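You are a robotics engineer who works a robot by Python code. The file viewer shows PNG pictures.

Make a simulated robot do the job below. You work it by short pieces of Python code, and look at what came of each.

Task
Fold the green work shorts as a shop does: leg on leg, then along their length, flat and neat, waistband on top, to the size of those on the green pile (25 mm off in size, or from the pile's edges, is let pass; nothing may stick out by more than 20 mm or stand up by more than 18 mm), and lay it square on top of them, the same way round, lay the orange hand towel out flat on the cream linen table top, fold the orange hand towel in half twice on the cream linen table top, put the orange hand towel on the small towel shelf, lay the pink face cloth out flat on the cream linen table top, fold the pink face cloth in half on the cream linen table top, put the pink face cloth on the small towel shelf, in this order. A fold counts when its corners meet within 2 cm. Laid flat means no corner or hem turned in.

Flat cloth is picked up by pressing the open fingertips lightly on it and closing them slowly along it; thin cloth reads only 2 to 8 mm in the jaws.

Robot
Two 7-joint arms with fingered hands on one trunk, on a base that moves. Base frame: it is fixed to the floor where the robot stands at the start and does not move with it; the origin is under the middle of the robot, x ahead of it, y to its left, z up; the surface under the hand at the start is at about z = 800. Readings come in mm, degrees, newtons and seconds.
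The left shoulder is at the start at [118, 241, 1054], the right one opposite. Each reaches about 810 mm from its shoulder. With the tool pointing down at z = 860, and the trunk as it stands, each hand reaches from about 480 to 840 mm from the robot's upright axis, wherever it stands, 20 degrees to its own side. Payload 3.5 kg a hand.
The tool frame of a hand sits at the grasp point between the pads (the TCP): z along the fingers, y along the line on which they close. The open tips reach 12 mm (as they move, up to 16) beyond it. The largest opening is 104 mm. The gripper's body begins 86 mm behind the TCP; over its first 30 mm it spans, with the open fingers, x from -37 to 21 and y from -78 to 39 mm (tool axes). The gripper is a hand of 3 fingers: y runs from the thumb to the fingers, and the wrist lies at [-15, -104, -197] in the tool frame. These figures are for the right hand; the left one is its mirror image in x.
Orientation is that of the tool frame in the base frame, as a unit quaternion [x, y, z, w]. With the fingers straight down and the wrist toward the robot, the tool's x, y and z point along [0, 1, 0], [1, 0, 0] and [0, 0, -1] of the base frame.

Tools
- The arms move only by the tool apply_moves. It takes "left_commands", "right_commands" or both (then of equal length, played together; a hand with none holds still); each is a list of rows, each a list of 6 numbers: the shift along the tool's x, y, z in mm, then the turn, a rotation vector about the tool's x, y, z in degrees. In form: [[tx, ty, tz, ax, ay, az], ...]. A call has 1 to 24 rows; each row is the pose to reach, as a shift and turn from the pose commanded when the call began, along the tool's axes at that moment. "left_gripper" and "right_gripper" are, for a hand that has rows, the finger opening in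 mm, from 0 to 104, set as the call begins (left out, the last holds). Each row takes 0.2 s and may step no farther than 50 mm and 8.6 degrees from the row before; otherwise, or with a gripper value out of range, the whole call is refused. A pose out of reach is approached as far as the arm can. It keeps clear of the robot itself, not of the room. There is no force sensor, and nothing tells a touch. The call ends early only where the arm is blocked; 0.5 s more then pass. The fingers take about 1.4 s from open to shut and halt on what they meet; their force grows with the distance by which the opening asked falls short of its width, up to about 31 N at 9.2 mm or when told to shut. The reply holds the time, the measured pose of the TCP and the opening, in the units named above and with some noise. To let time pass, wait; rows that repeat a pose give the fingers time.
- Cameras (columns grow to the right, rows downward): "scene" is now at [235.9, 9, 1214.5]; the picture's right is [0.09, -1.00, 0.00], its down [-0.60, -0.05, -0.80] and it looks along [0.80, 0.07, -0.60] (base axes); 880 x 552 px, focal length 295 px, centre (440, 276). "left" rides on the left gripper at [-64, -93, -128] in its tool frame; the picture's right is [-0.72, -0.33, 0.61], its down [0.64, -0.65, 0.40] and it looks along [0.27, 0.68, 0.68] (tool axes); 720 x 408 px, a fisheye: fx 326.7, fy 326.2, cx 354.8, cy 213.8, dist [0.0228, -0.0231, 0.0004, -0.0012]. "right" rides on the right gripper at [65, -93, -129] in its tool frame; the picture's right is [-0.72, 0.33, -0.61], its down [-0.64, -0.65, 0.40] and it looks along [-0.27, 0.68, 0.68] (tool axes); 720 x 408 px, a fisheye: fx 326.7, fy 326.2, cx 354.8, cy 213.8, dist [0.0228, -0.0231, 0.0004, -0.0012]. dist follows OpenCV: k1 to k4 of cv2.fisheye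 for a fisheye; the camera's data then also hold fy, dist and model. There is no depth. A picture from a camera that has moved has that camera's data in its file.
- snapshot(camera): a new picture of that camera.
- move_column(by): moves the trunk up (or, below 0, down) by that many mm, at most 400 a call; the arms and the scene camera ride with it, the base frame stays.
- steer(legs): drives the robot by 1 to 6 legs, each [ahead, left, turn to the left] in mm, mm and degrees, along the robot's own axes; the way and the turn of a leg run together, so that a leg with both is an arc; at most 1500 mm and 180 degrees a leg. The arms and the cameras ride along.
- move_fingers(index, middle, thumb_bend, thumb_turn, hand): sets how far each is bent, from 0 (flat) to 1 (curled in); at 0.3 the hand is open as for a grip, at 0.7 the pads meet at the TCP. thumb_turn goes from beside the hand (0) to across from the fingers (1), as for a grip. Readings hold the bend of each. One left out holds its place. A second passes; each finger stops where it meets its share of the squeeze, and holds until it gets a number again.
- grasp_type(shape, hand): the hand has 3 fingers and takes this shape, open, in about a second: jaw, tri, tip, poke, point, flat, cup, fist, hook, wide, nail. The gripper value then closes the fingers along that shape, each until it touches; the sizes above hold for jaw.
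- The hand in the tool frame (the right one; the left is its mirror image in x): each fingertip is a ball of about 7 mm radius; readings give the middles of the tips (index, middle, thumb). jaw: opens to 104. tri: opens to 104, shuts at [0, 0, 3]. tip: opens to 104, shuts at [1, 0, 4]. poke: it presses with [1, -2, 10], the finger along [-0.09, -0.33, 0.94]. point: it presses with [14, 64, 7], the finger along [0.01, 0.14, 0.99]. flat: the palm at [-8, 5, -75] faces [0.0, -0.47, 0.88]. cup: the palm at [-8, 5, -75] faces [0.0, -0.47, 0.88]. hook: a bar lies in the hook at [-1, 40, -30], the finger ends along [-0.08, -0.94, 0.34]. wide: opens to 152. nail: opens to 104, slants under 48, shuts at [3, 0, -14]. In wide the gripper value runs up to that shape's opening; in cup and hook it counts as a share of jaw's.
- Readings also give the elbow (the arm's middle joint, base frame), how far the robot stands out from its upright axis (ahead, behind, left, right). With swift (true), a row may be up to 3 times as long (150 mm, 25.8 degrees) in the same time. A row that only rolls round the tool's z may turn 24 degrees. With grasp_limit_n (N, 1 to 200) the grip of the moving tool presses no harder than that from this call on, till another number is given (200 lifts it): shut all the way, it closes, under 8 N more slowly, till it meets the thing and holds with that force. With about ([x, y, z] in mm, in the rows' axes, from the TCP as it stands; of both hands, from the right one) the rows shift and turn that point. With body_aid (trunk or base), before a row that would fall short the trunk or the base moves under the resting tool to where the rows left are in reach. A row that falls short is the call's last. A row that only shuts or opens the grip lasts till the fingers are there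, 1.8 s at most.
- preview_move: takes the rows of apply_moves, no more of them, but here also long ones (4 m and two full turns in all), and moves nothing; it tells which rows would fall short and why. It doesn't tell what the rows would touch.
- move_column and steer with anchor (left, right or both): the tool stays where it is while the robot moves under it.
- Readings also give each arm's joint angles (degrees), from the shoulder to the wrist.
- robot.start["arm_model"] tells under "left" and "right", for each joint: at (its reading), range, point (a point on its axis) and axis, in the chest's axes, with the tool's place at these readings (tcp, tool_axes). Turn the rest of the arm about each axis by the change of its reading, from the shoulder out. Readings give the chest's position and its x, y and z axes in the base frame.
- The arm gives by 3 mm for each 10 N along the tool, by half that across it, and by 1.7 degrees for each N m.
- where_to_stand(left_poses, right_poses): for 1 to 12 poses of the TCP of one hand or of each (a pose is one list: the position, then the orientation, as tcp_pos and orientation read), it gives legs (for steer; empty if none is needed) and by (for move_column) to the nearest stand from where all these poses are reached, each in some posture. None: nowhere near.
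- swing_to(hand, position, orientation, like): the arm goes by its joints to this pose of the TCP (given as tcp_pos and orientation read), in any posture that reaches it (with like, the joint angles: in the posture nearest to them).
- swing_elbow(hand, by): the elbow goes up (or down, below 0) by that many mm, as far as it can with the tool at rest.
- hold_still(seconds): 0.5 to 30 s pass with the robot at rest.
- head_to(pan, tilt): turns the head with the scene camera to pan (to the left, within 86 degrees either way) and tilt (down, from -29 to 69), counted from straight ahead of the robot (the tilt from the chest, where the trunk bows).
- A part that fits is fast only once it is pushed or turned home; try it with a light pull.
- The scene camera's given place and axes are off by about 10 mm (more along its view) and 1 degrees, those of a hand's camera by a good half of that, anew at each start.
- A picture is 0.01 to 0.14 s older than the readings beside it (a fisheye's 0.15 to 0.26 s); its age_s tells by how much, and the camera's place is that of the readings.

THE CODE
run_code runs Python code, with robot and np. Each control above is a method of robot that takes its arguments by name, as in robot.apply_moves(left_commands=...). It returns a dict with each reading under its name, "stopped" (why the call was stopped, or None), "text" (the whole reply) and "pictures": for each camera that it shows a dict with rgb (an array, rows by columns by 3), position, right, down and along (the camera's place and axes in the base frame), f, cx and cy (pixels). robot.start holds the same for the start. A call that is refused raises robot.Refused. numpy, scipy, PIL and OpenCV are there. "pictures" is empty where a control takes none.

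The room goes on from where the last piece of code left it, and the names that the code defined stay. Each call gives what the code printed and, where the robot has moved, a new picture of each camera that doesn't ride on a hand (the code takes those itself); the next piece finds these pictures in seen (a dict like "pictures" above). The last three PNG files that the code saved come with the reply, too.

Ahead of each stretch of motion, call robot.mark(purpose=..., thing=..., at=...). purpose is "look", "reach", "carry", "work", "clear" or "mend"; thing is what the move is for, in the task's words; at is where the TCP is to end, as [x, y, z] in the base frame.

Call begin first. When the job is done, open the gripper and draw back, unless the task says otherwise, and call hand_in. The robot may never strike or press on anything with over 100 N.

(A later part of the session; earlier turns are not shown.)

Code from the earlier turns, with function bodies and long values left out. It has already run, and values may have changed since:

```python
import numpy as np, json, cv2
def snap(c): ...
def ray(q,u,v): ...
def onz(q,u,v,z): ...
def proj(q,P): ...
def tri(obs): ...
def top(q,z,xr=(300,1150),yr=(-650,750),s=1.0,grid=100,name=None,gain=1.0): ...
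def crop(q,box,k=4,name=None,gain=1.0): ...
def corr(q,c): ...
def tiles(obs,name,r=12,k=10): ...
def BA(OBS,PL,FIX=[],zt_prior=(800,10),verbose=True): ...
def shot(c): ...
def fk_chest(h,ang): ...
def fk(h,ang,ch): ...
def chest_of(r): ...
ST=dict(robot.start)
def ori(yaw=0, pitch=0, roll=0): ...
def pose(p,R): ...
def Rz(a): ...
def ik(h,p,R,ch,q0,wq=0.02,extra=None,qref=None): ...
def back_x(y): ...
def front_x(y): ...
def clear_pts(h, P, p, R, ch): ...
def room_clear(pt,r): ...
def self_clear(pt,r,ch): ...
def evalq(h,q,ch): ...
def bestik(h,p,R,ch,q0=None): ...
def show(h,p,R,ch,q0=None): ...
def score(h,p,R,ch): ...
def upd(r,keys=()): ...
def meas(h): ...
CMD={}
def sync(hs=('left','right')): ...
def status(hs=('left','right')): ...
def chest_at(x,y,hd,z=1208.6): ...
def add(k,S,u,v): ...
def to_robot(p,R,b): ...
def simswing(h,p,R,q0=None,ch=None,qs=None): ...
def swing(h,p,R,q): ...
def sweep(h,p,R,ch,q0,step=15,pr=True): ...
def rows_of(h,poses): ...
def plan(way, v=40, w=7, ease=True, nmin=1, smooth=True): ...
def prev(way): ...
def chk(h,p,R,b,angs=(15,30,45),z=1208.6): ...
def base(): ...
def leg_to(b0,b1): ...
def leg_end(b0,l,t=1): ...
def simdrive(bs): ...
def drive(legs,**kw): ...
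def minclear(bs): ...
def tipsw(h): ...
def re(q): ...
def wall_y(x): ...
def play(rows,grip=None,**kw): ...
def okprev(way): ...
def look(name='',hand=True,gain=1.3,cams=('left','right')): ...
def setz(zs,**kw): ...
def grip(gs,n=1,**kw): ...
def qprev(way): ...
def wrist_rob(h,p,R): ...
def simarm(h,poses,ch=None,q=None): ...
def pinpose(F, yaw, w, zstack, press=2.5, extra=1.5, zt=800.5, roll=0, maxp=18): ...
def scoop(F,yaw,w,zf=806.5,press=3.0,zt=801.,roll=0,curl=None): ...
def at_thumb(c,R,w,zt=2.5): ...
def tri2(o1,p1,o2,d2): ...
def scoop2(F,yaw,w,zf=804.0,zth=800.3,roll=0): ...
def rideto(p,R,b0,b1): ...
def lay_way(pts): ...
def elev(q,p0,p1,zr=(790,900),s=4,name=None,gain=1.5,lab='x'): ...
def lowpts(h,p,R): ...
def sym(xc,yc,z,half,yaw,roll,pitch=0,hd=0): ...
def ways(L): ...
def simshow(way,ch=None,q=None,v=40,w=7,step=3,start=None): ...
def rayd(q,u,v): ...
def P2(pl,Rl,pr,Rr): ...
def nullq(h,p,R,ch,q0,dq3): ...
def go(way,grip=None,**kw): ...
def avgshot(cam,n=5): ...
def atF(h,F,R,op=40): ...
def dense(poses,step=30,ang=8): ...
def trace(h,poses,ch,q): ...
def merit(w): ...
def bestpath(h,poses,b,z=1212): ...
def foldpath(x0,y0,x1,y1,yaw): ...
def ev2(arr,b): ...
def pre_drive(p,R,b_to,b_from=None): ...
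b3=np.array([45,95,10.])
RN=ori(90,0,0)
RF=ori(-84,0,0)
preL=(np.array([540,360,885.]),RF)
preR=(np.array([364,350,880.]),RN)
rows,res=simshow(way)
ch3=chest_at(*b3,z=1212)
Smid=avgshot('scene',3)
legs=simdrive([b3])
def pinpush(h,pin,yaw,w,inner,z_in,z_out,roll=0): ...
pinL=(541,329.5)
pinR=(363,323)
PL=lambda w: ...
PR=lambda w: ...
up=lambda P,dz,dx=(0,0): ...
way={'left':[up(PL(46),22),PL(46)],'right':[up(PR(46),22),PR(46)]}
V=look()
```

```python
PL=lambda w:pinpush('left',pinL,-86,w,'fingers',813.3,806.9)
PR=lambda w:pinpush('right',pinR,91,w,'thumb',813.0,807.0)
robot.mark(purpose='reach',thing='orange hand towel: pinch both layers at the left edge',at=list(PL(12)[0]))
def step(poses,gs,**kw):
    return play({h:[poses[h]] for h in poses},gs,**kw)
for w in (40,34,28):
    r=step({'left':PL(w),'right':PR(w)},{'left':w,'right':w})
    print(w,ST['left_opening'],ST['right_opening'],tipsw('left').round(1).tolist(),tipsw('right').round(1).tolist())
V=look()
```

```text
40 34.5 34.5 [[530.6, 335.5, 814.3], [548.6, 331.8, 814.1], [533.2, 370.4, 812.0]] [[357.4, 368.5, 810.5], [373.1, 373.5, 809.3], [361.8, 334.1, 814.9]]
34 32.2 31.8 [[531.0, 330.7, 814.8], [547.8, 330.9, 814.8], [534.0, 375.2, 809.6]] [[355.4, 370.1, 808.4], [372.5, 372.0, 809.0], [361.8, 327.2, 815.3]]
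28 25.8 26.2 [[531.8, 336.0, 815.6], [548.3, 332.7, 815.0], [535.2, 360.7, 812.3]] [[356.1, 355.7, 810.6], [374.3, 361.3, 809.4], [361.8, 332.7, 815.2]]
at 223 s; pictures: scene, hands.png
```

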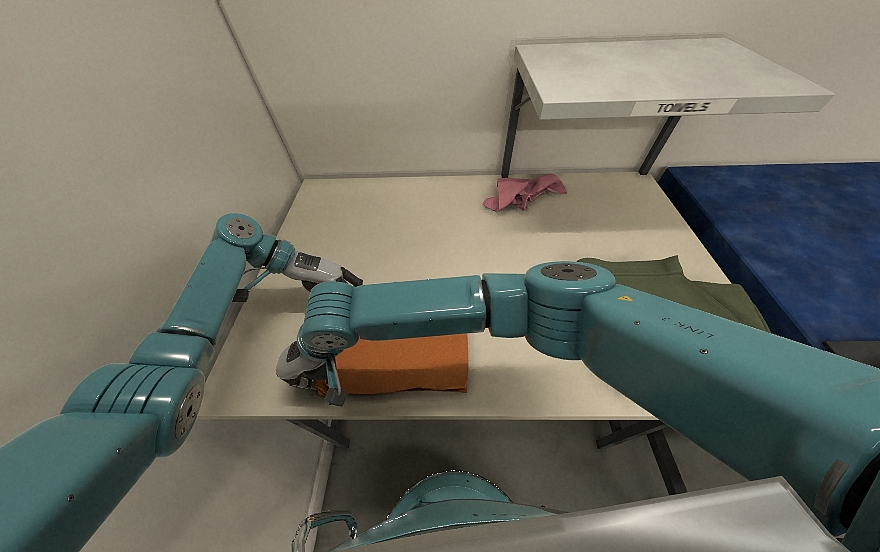

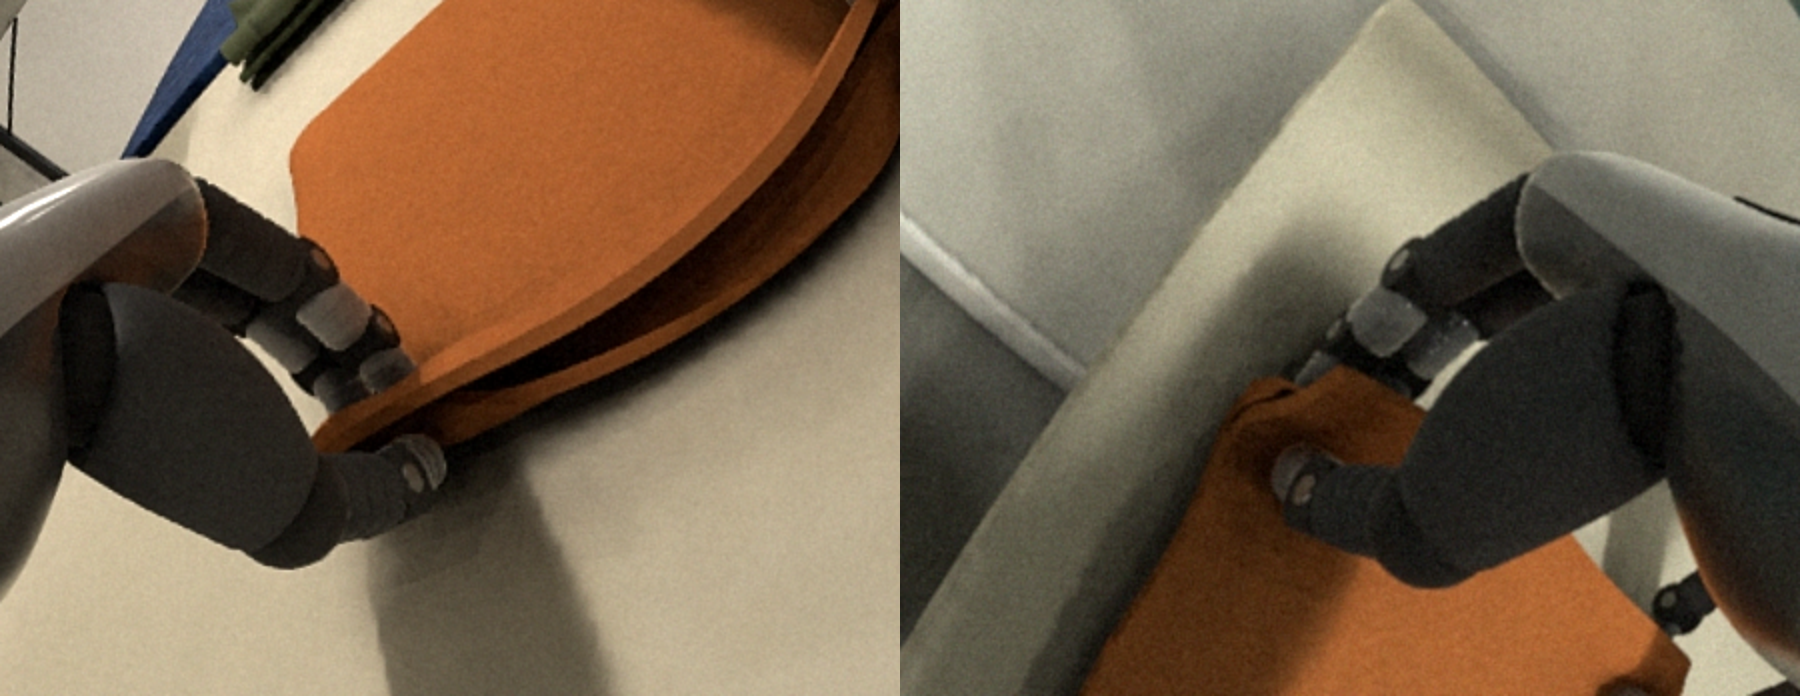

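```python
r=step({'left':PL(22),'right':PR(22)},{'left':12,'right':12})
r=grip({'left':0,'right':0})
print(ST['left_opening'],ST['right_opening'],tipsw('left').round(1).tolist(),tipsw('right').round(1).tolist())
pl,Rl=CMD['left']; pr,Rr_=CMD['right']
robot.mark(purpose='work',thing='orange hand towel: second fold',at=[560,140,840])
G1=[P2(pl+[0,-4,18],Rl,pr+[0,-4,18],Rr_),P2(pl+[3,-40,58],ori(-86,6,0),pr+[3,-40,58],ori(91,-3,0))]
r=go(ways(G1),v=18,w=6)
status()
V=look()
```

```text
12.0 13.0 [[531.1, 337.0, 813.7], [548.2, 335.2, 814.7], [536.5, 356.6, 811.2]] [[355.5, 352.0, 810.3], [373.1, 354.0, 810.0], [362.2, 333.7, 814.8]]
l p [540.1 307.3 871.8] open 8.5 q [ 49  14 -21  70  68 -96 -73] elb [271.0, 444.0, 1007.0] dev [-0.1 -0.4  0.4] 0.4deg
   tips [[-5.6, 8.5, 2.6], [10.9, 10.2, 2.9], [-1.6, -9.3, 1.5]]
r p [365.3 301.8 871.7] open 10.8 q [ 66   3 -85  97  54 -63  11] elb [409.0, -70.0, 1058.0] dev [-0.4  0.1  0.5] 0.2deg
   tips [[5.7, 9.7, 3.3], [-10.3, 10.2, 3.2], [0.3, -8.2, 0.8]]
t 226.2 base [47.0, 100.9, 10.1] chest [91.5, 104.6, 1212.3] head [-7.9, 52.1]
at 226 s; pictures: scene, hands.png
```

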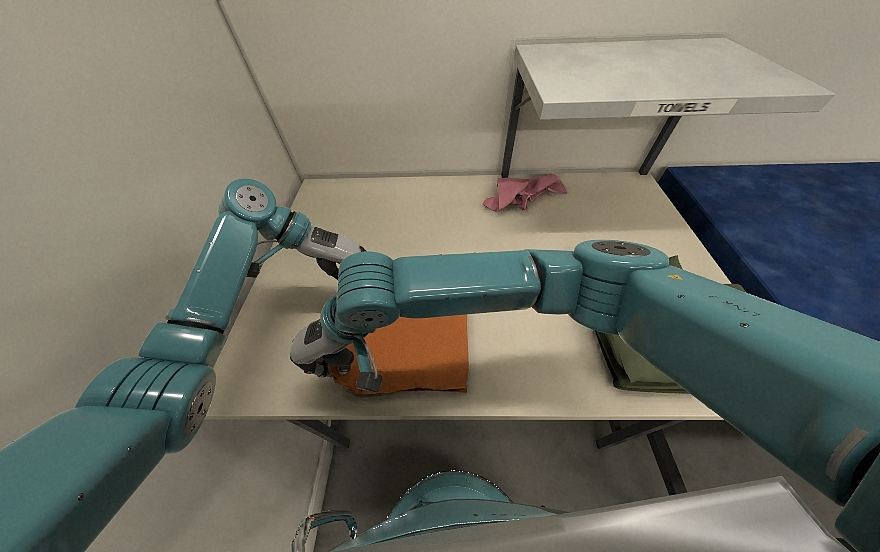

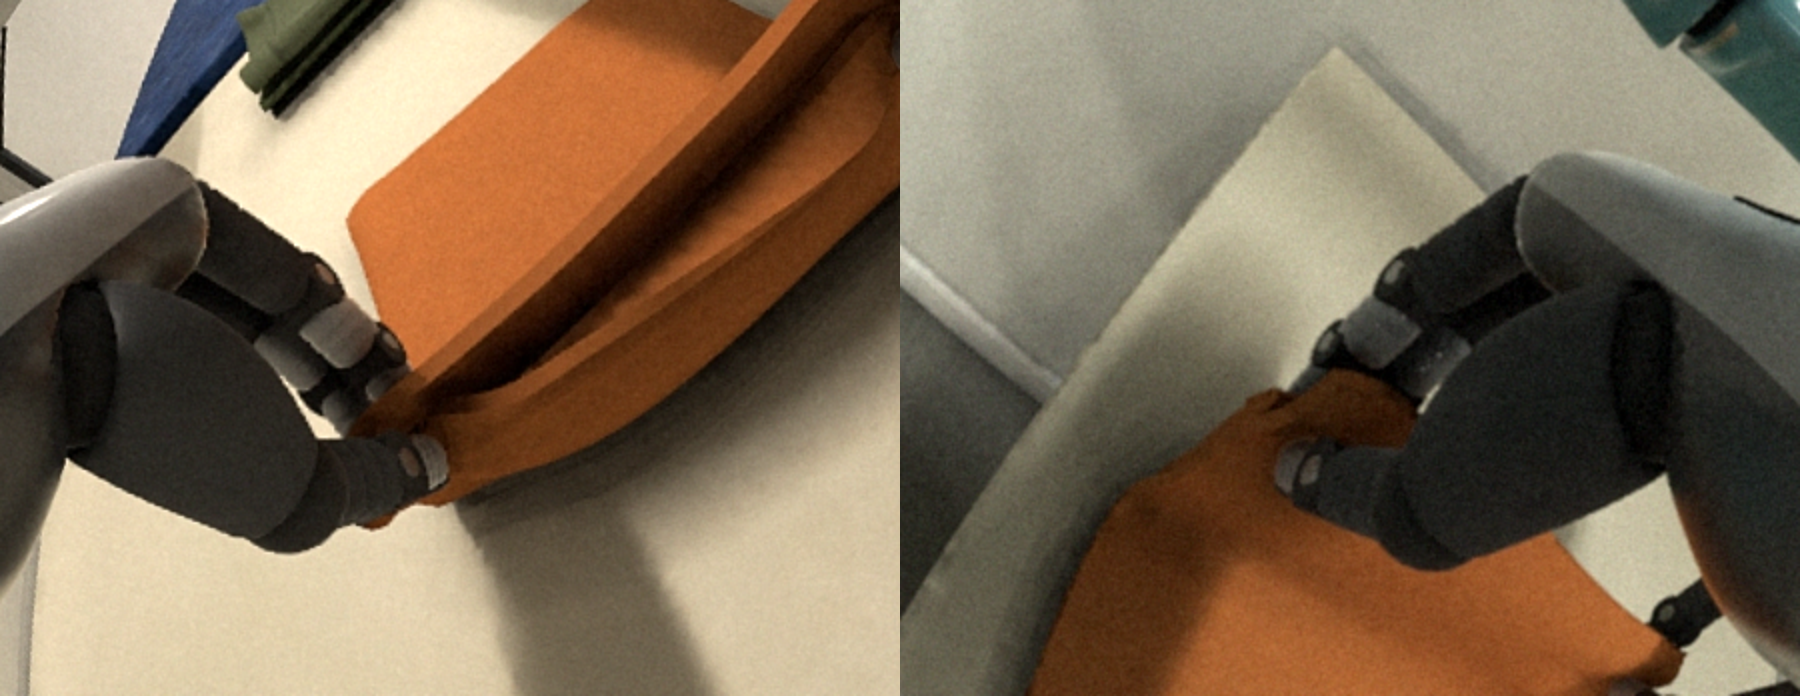

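```python
crop(V['left'],(400,0,720,300),k=4,name='c1.png',gain=1.7)
crop(V['right'],(150,120,470,408),k=4,name='c2.png',gain=2.2)
S=avgshot('scene',3)
top(S,806,xr=(280,700),yr=(0,470),s=2.4,grid=50,name='t.png',gain=1.3)
```

```text
at 226 s; pictures: c1.png, c2.png, t.png
```

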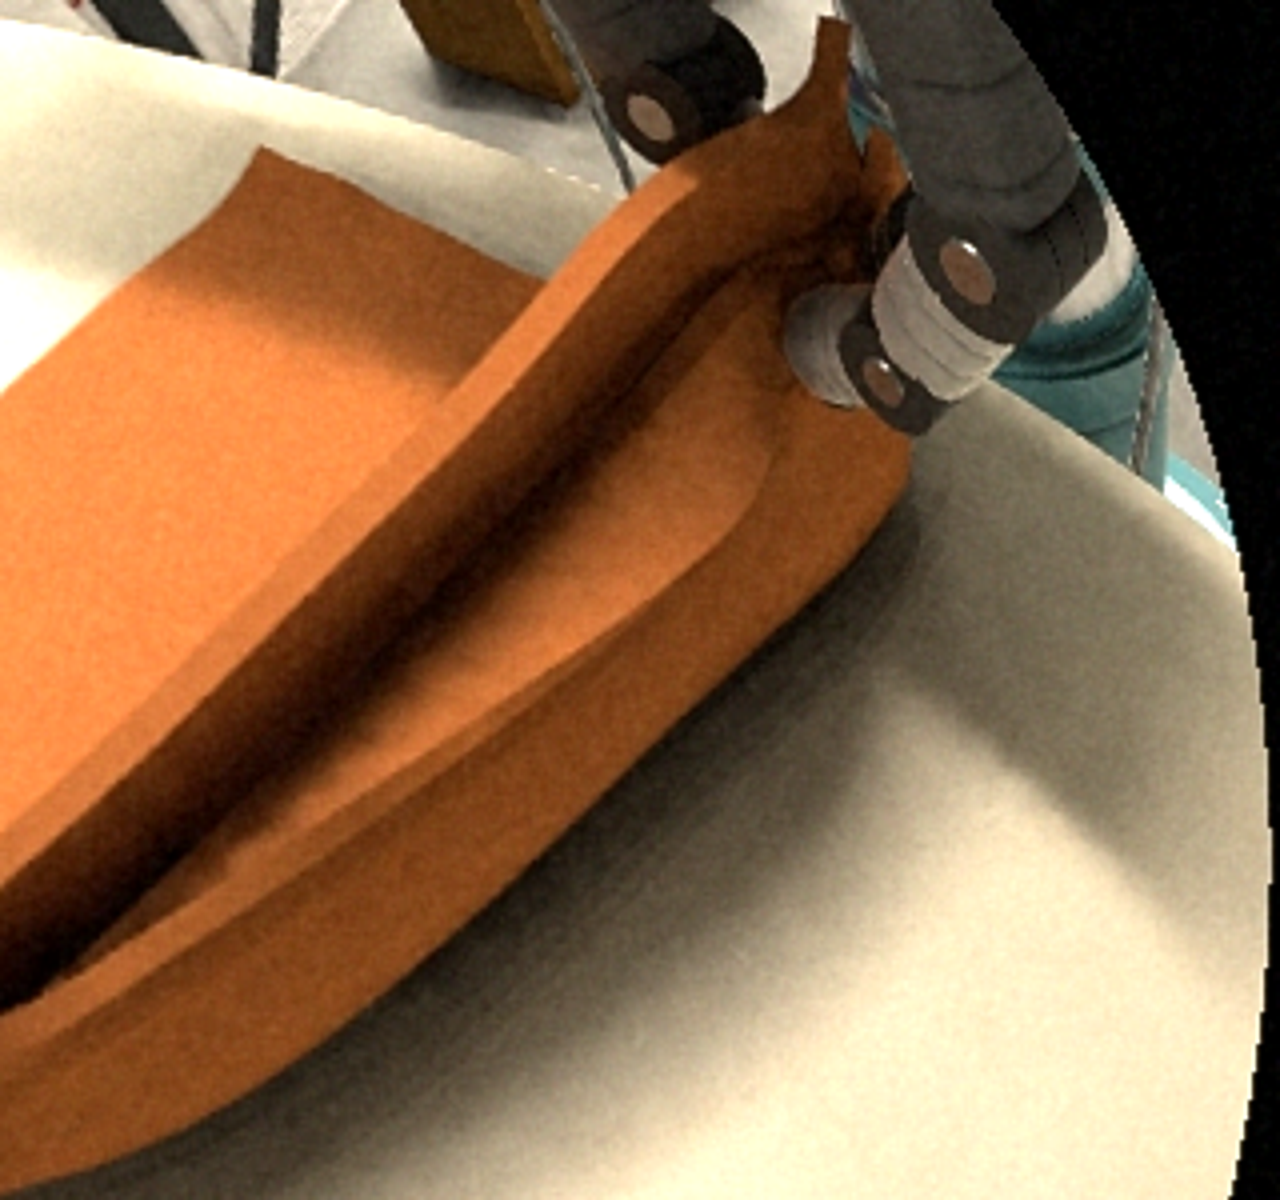

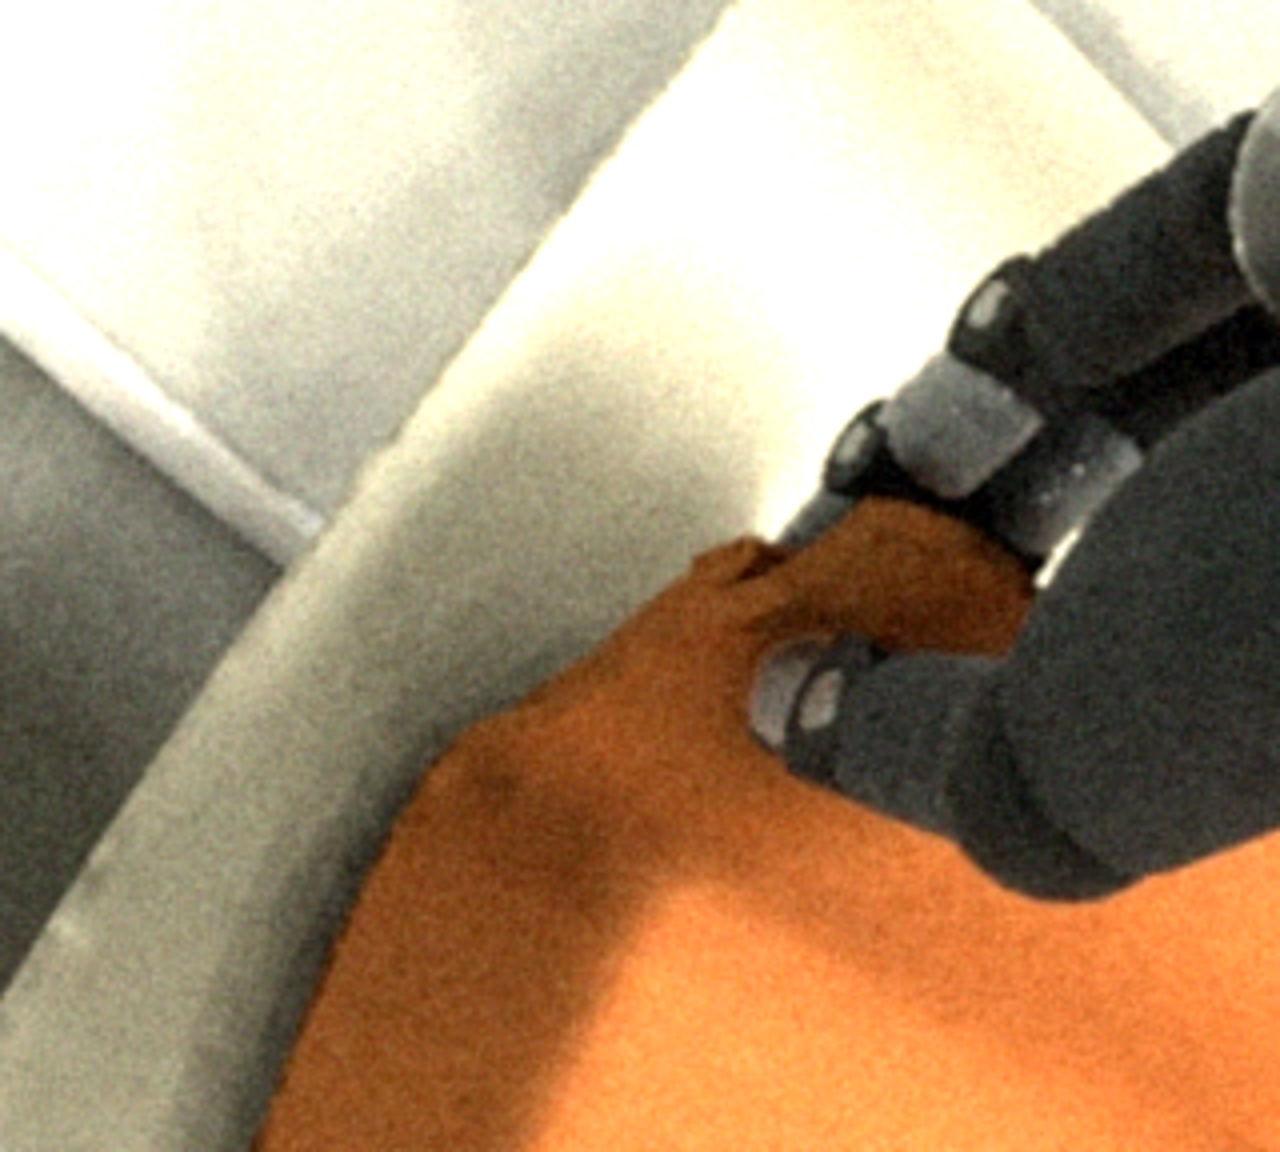

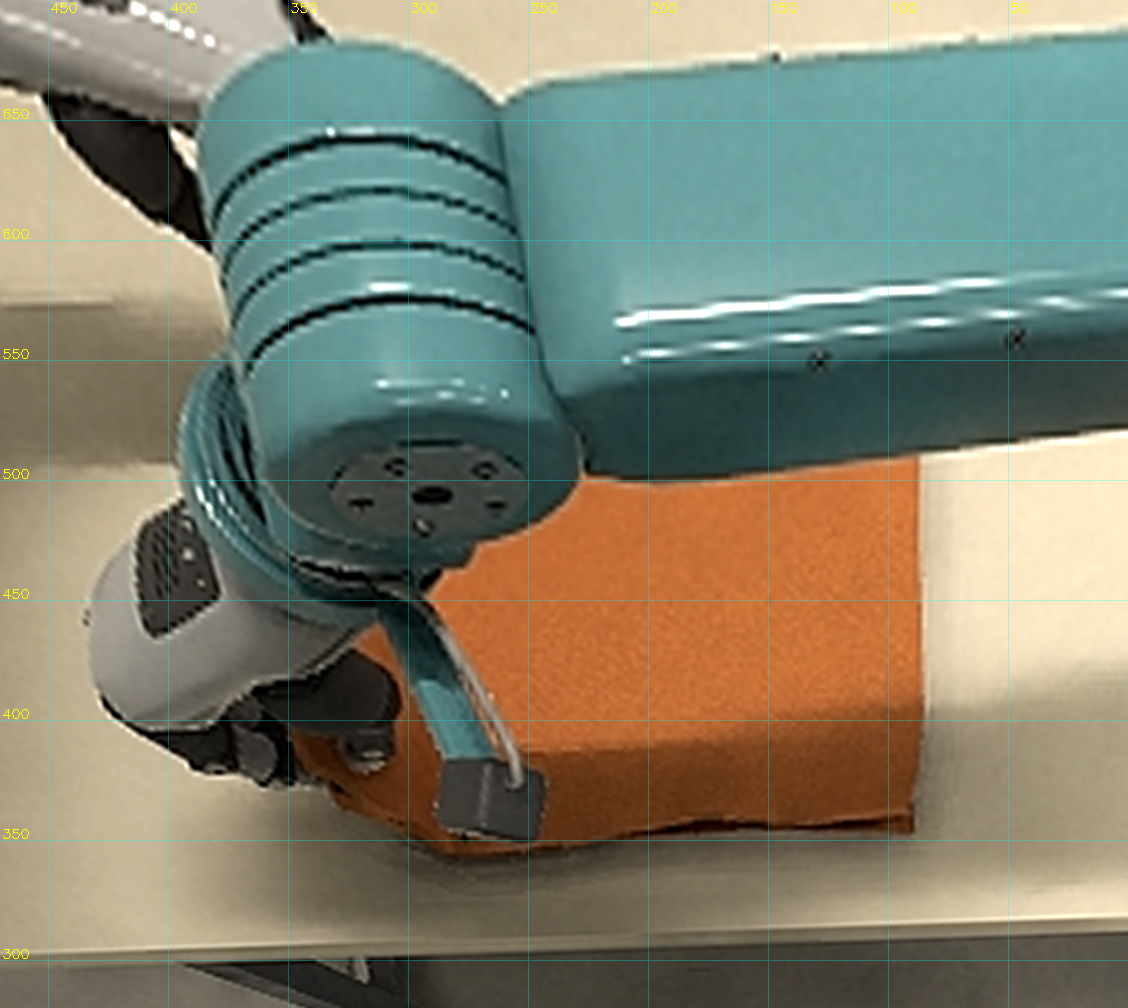

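```python
G2=[P2((546,250,897),ori(-86,0,0),(370,248,897),ori(91,4,0)),
    P2((552,190,882),ori(-86,-6,0),(376,189,882),ori(91,13,0)),
    P2((556,148,853),ori(-86,-12,0),(379,149,853),ori(91,22,0))]
rows,res=simshow(ways(G2))
for h in res: print(h,{k:round(v) for k,v in res[h][0].items()},res[h][1].round(),res[h][2].round())
r=go(ways(G2),v=22,w=6)
status()
V=look()
S=avgshot('scene',3)
top(S,814,xr=(300,650),yr=(0,350),s=3,grid=50,name='t.png',gain=1.3)
top(V['left'],814,xr=(300,650),yr=(0,350),s=3,grid=50,name='t2.png',gain=1.3)
```

```text
left {'wall': 96, 'back': 395, 'table': 105, 'shelf': 236, 'self': 92, 'lim': 16} [ 57.  -7. -40.  58.  47. -88. -56.] [ 317.  332. 1036.]
right {'wall': 278, 'back': 551, 'table': 89, 'shelf': 262, 'self': 119, 'lim': 23} [ 54.  46. -85. 120.  62. -24. -13.] [ 354. -292. 1053.]
l p [554.6 147.9 853.5] open 8.0 q [ 62  -2 -54  59  60 -82 -50] elb [328.0, 356.0, 1052.0] dev [-1.4 -0.1  0.5] 0.2deg
   tips [[-4.3, 7.7, 3.2], [10.5, 10.0, 3.6], [-0.1, -9.1, 1.0]]
r p [378.5 148.7 852.8] open 10.8 q [ 54  46 -86 120  61 -23 -12] elb [355.0, -293.0, 1054.0] dev [-0.5 -0.3 -0.2] 0.2deg
   tips [[7.0, 11.9, 3.5], [-10.1, 12.1, 3.2], [-0.5, -7.1, 0.8]]
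t 228.8 base [47.0, 100.9, 10.1] chest [91.5, 104.5, 1211.7] head [-7.9, 52.1]
at 229 s; pictures: scene, hands.png, t.png, t2.png
```

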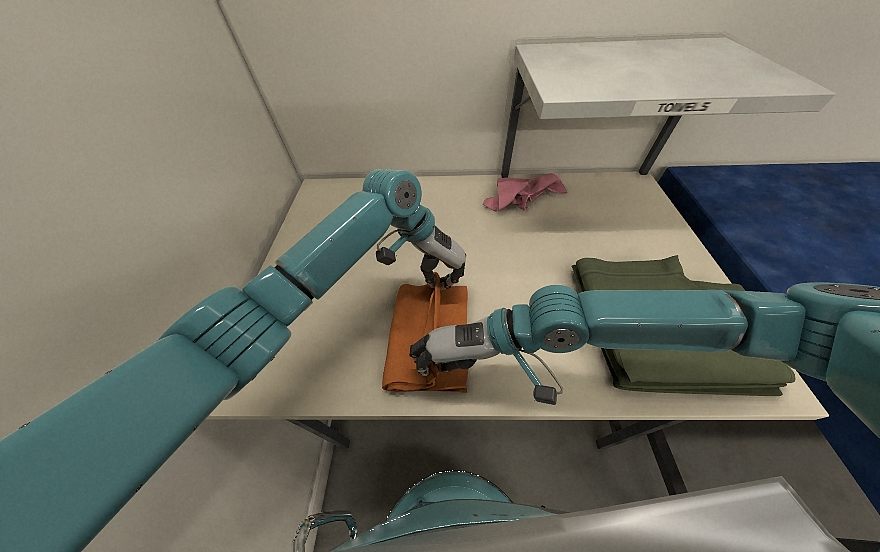

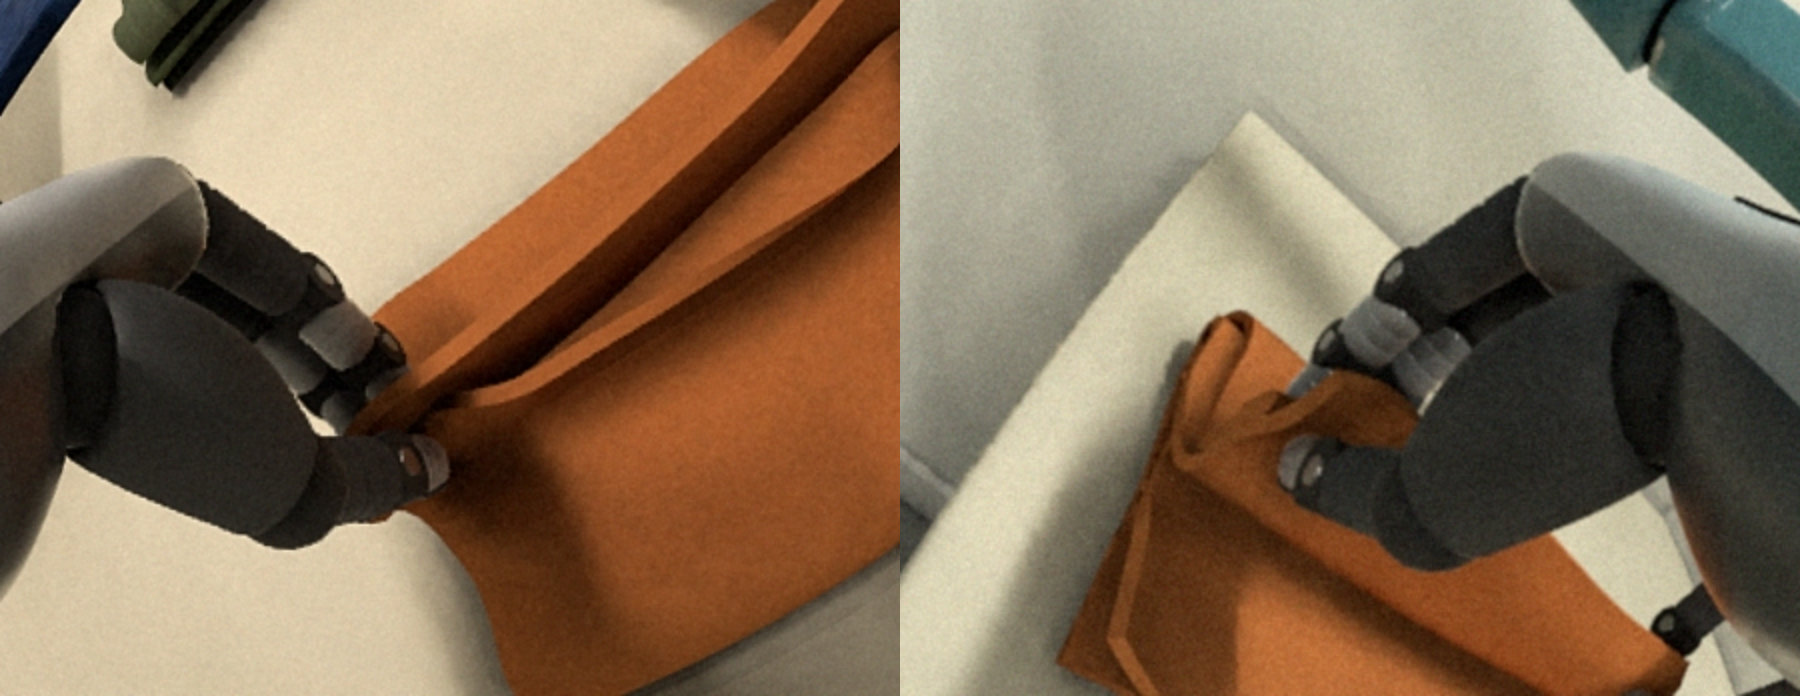

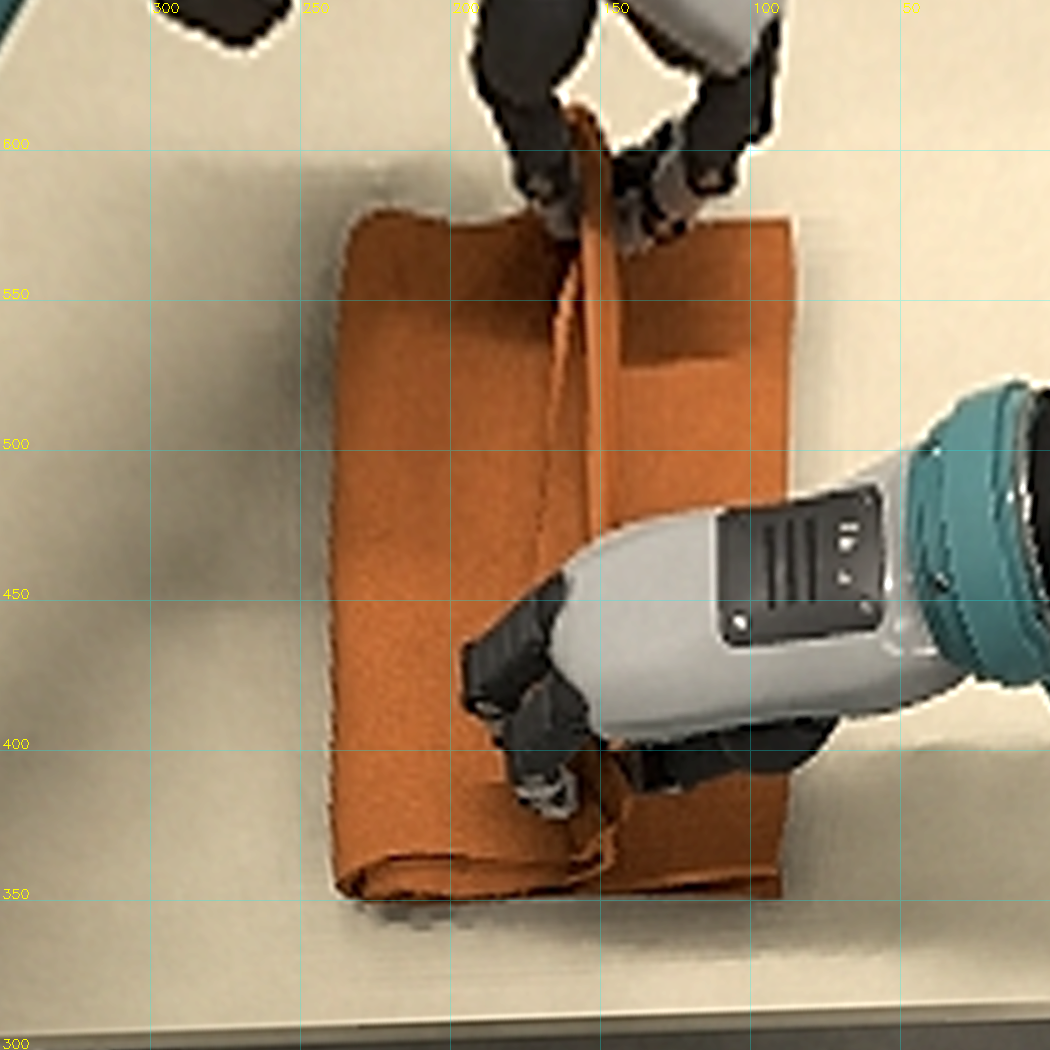

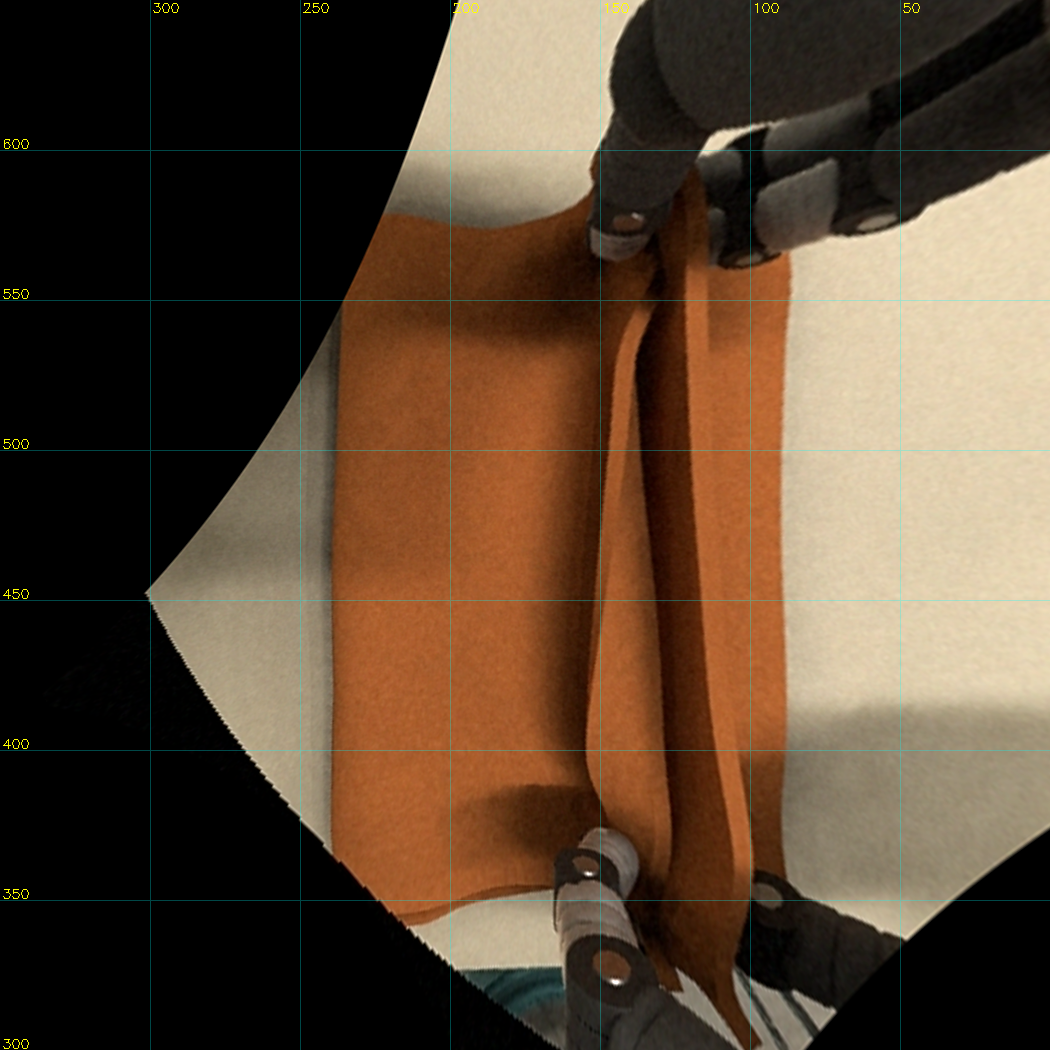

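```python
G3=[P2((556,126,834),ori(-86,-16,0),(380,127,835),ori(91,26,0))]
r=go(ways(G3),v=14,w=5)
status()
V=look()
S=avgshot('scene',3)
top(S,814,xr=(300,650),yr=(0,350),s=3,grid=50,name='t.png',gain=1.3)
top(V['left'],814,xr=(300,650),yr=(0,350),s=3,grid=50,name='t2.png',gain=1.3)
```

```text
l p [555.1 126.2 835. ] open 8.0 q [ 67  -6 -64  50  64 -76 -49] elb [338.0, 332.0, 1070.0] dev [-0.9  0.2  1. ] 0.1deg
   tips [[-4.3, 7.7, 3.2], [10.5, 10.0, 3.6], [-0.1, -9.1, 1.0]]
r p [379.7 127.2 835.5] open 10.5 q [ 60  50 -98 117  80  -9 -32] elb [358.0, -308.0, 1076.0] dev [-0.3  0.2  0.5] 0.1deg
   tips [[7.7, 10.0, 3.0], [-10.1, 12.1, 3.2], [-0.5, -7.1, 0.8]]
t 230.1 base [47.0, 100.9, 10.1] chest [91.4, 104.7, 1212.1] head [-7.9, 52.1]
at 230 s; pictures: scene, hands.png, t.png, t2.png
```

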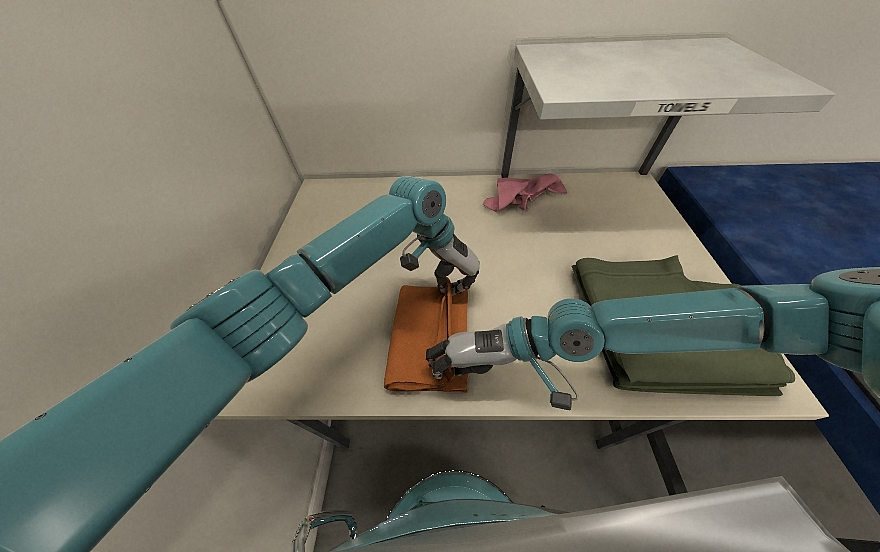

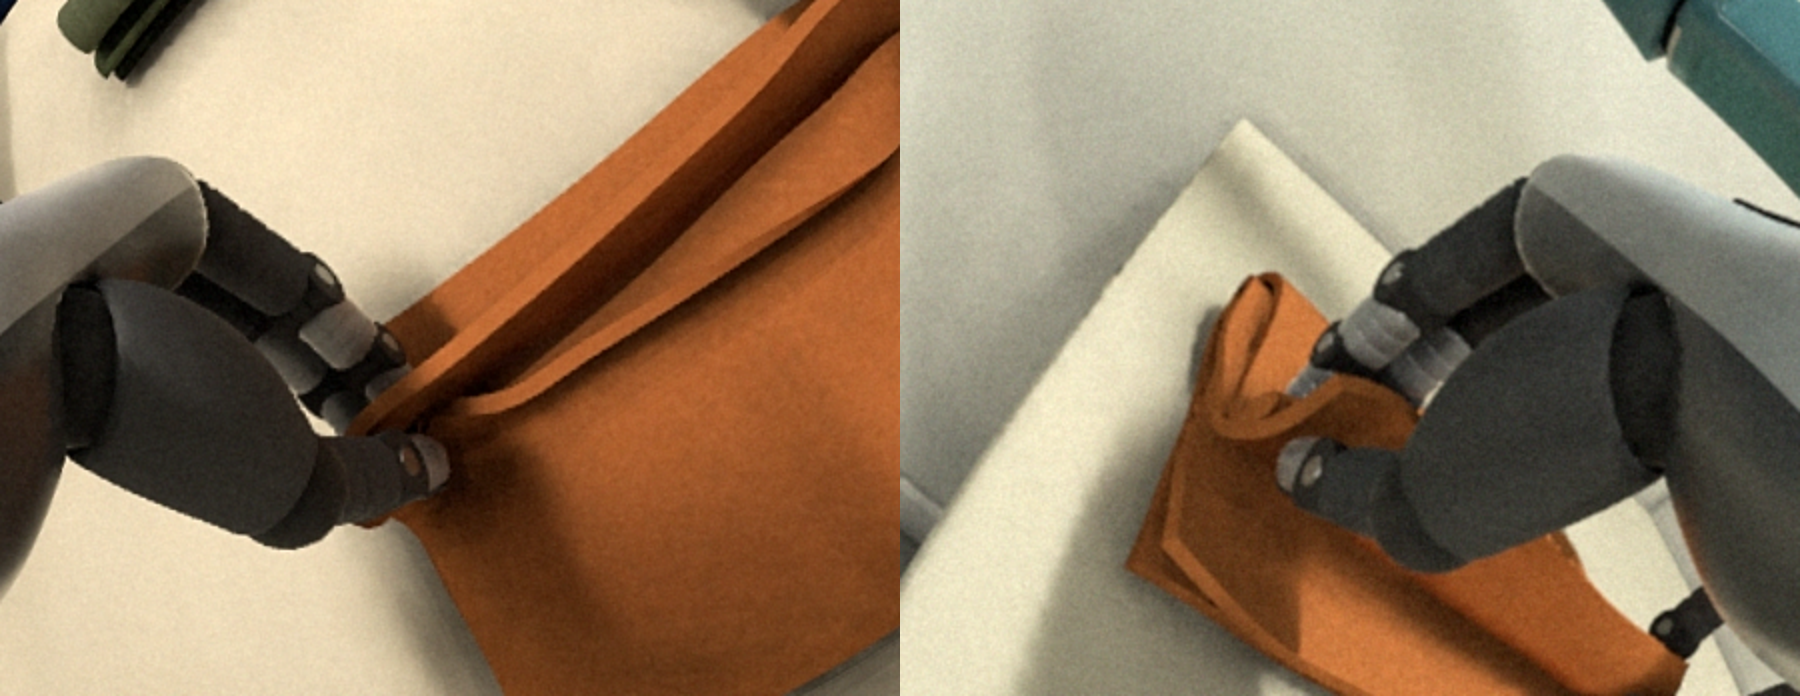

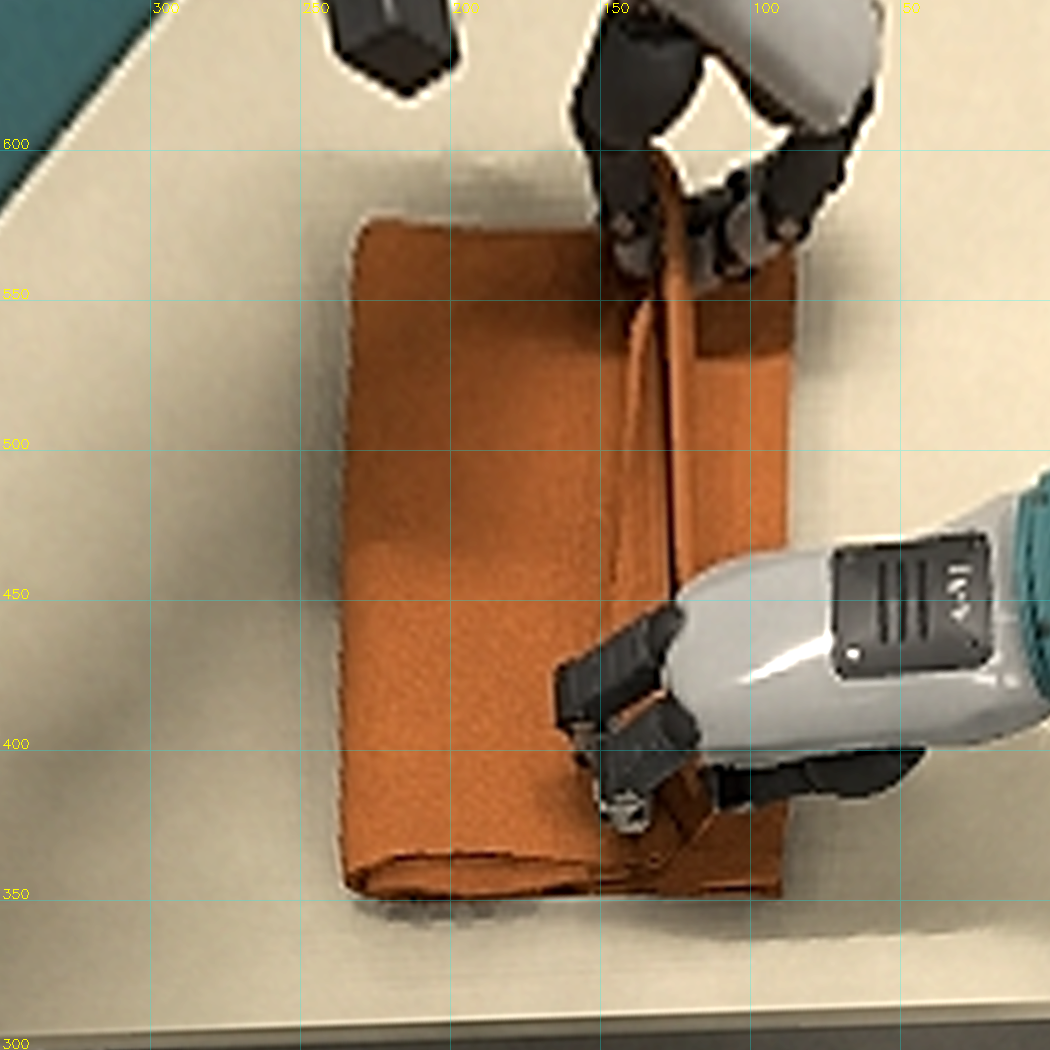

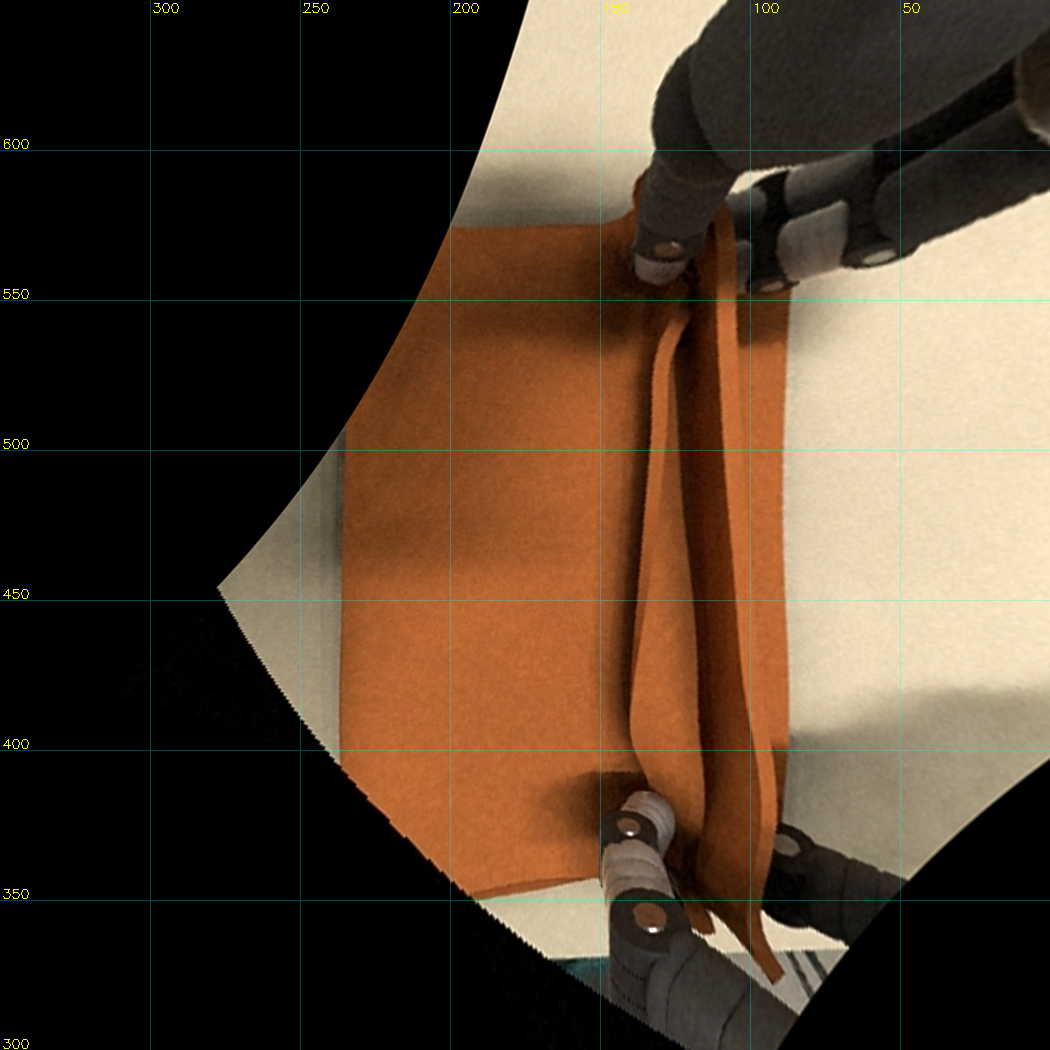

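```python
G4=[P2((556,122,834),ori(-86,-14,0),(380,123,835),ori(91,22,0))]
r=go(ways(G4),v=10,w=5)
robot.mark(purpose='clear',thing='orange hand towel',at=[556,70,870])
grip({'left':46,'right':46})
status()
V=look()
S=avgshot('scene',3)
top(S,814,xr=(300,650),yr=(0,350),s=3,grid=50,name='t.png',gain=1.3)
top(V['left'],814,xr=(300,650),yr=(0,350),s=3,grid=50,name='t2.png',gain=1.3)
```

```text
l p [555.3 122.5 834.7] open 45.2 q [ 66  -6 -63  51  65 -76 -49] elb [336.0, 335.0, 1067.0] dev [-0.7  0.5  0.7] 0.2deg
   tips [[-6.3, 30.5, 4.1], [10.8, 29.7, 3.7], [0.0, -31.3, 2.8]]
r p [379.  123.1 834.8] open 45.8 q [ 56  50 -92 119  67 -17 -19] elb [351.0, -309.0, 1068.0] dev [-1.   0.1 -0.2] 0.1deg
   tips [[5.5, 31.0, 4.3], [-10.8, 30.6, 3.8], [-0.5, -32.6, 2.8]]
t 231.8 base [47.0, 100.9, 10.1] chest [91.5, 104.6, 1212.1] head [-7.9, 52.1]
at 232 s; pictures: scene, hands.png, t.png, t2.png
```

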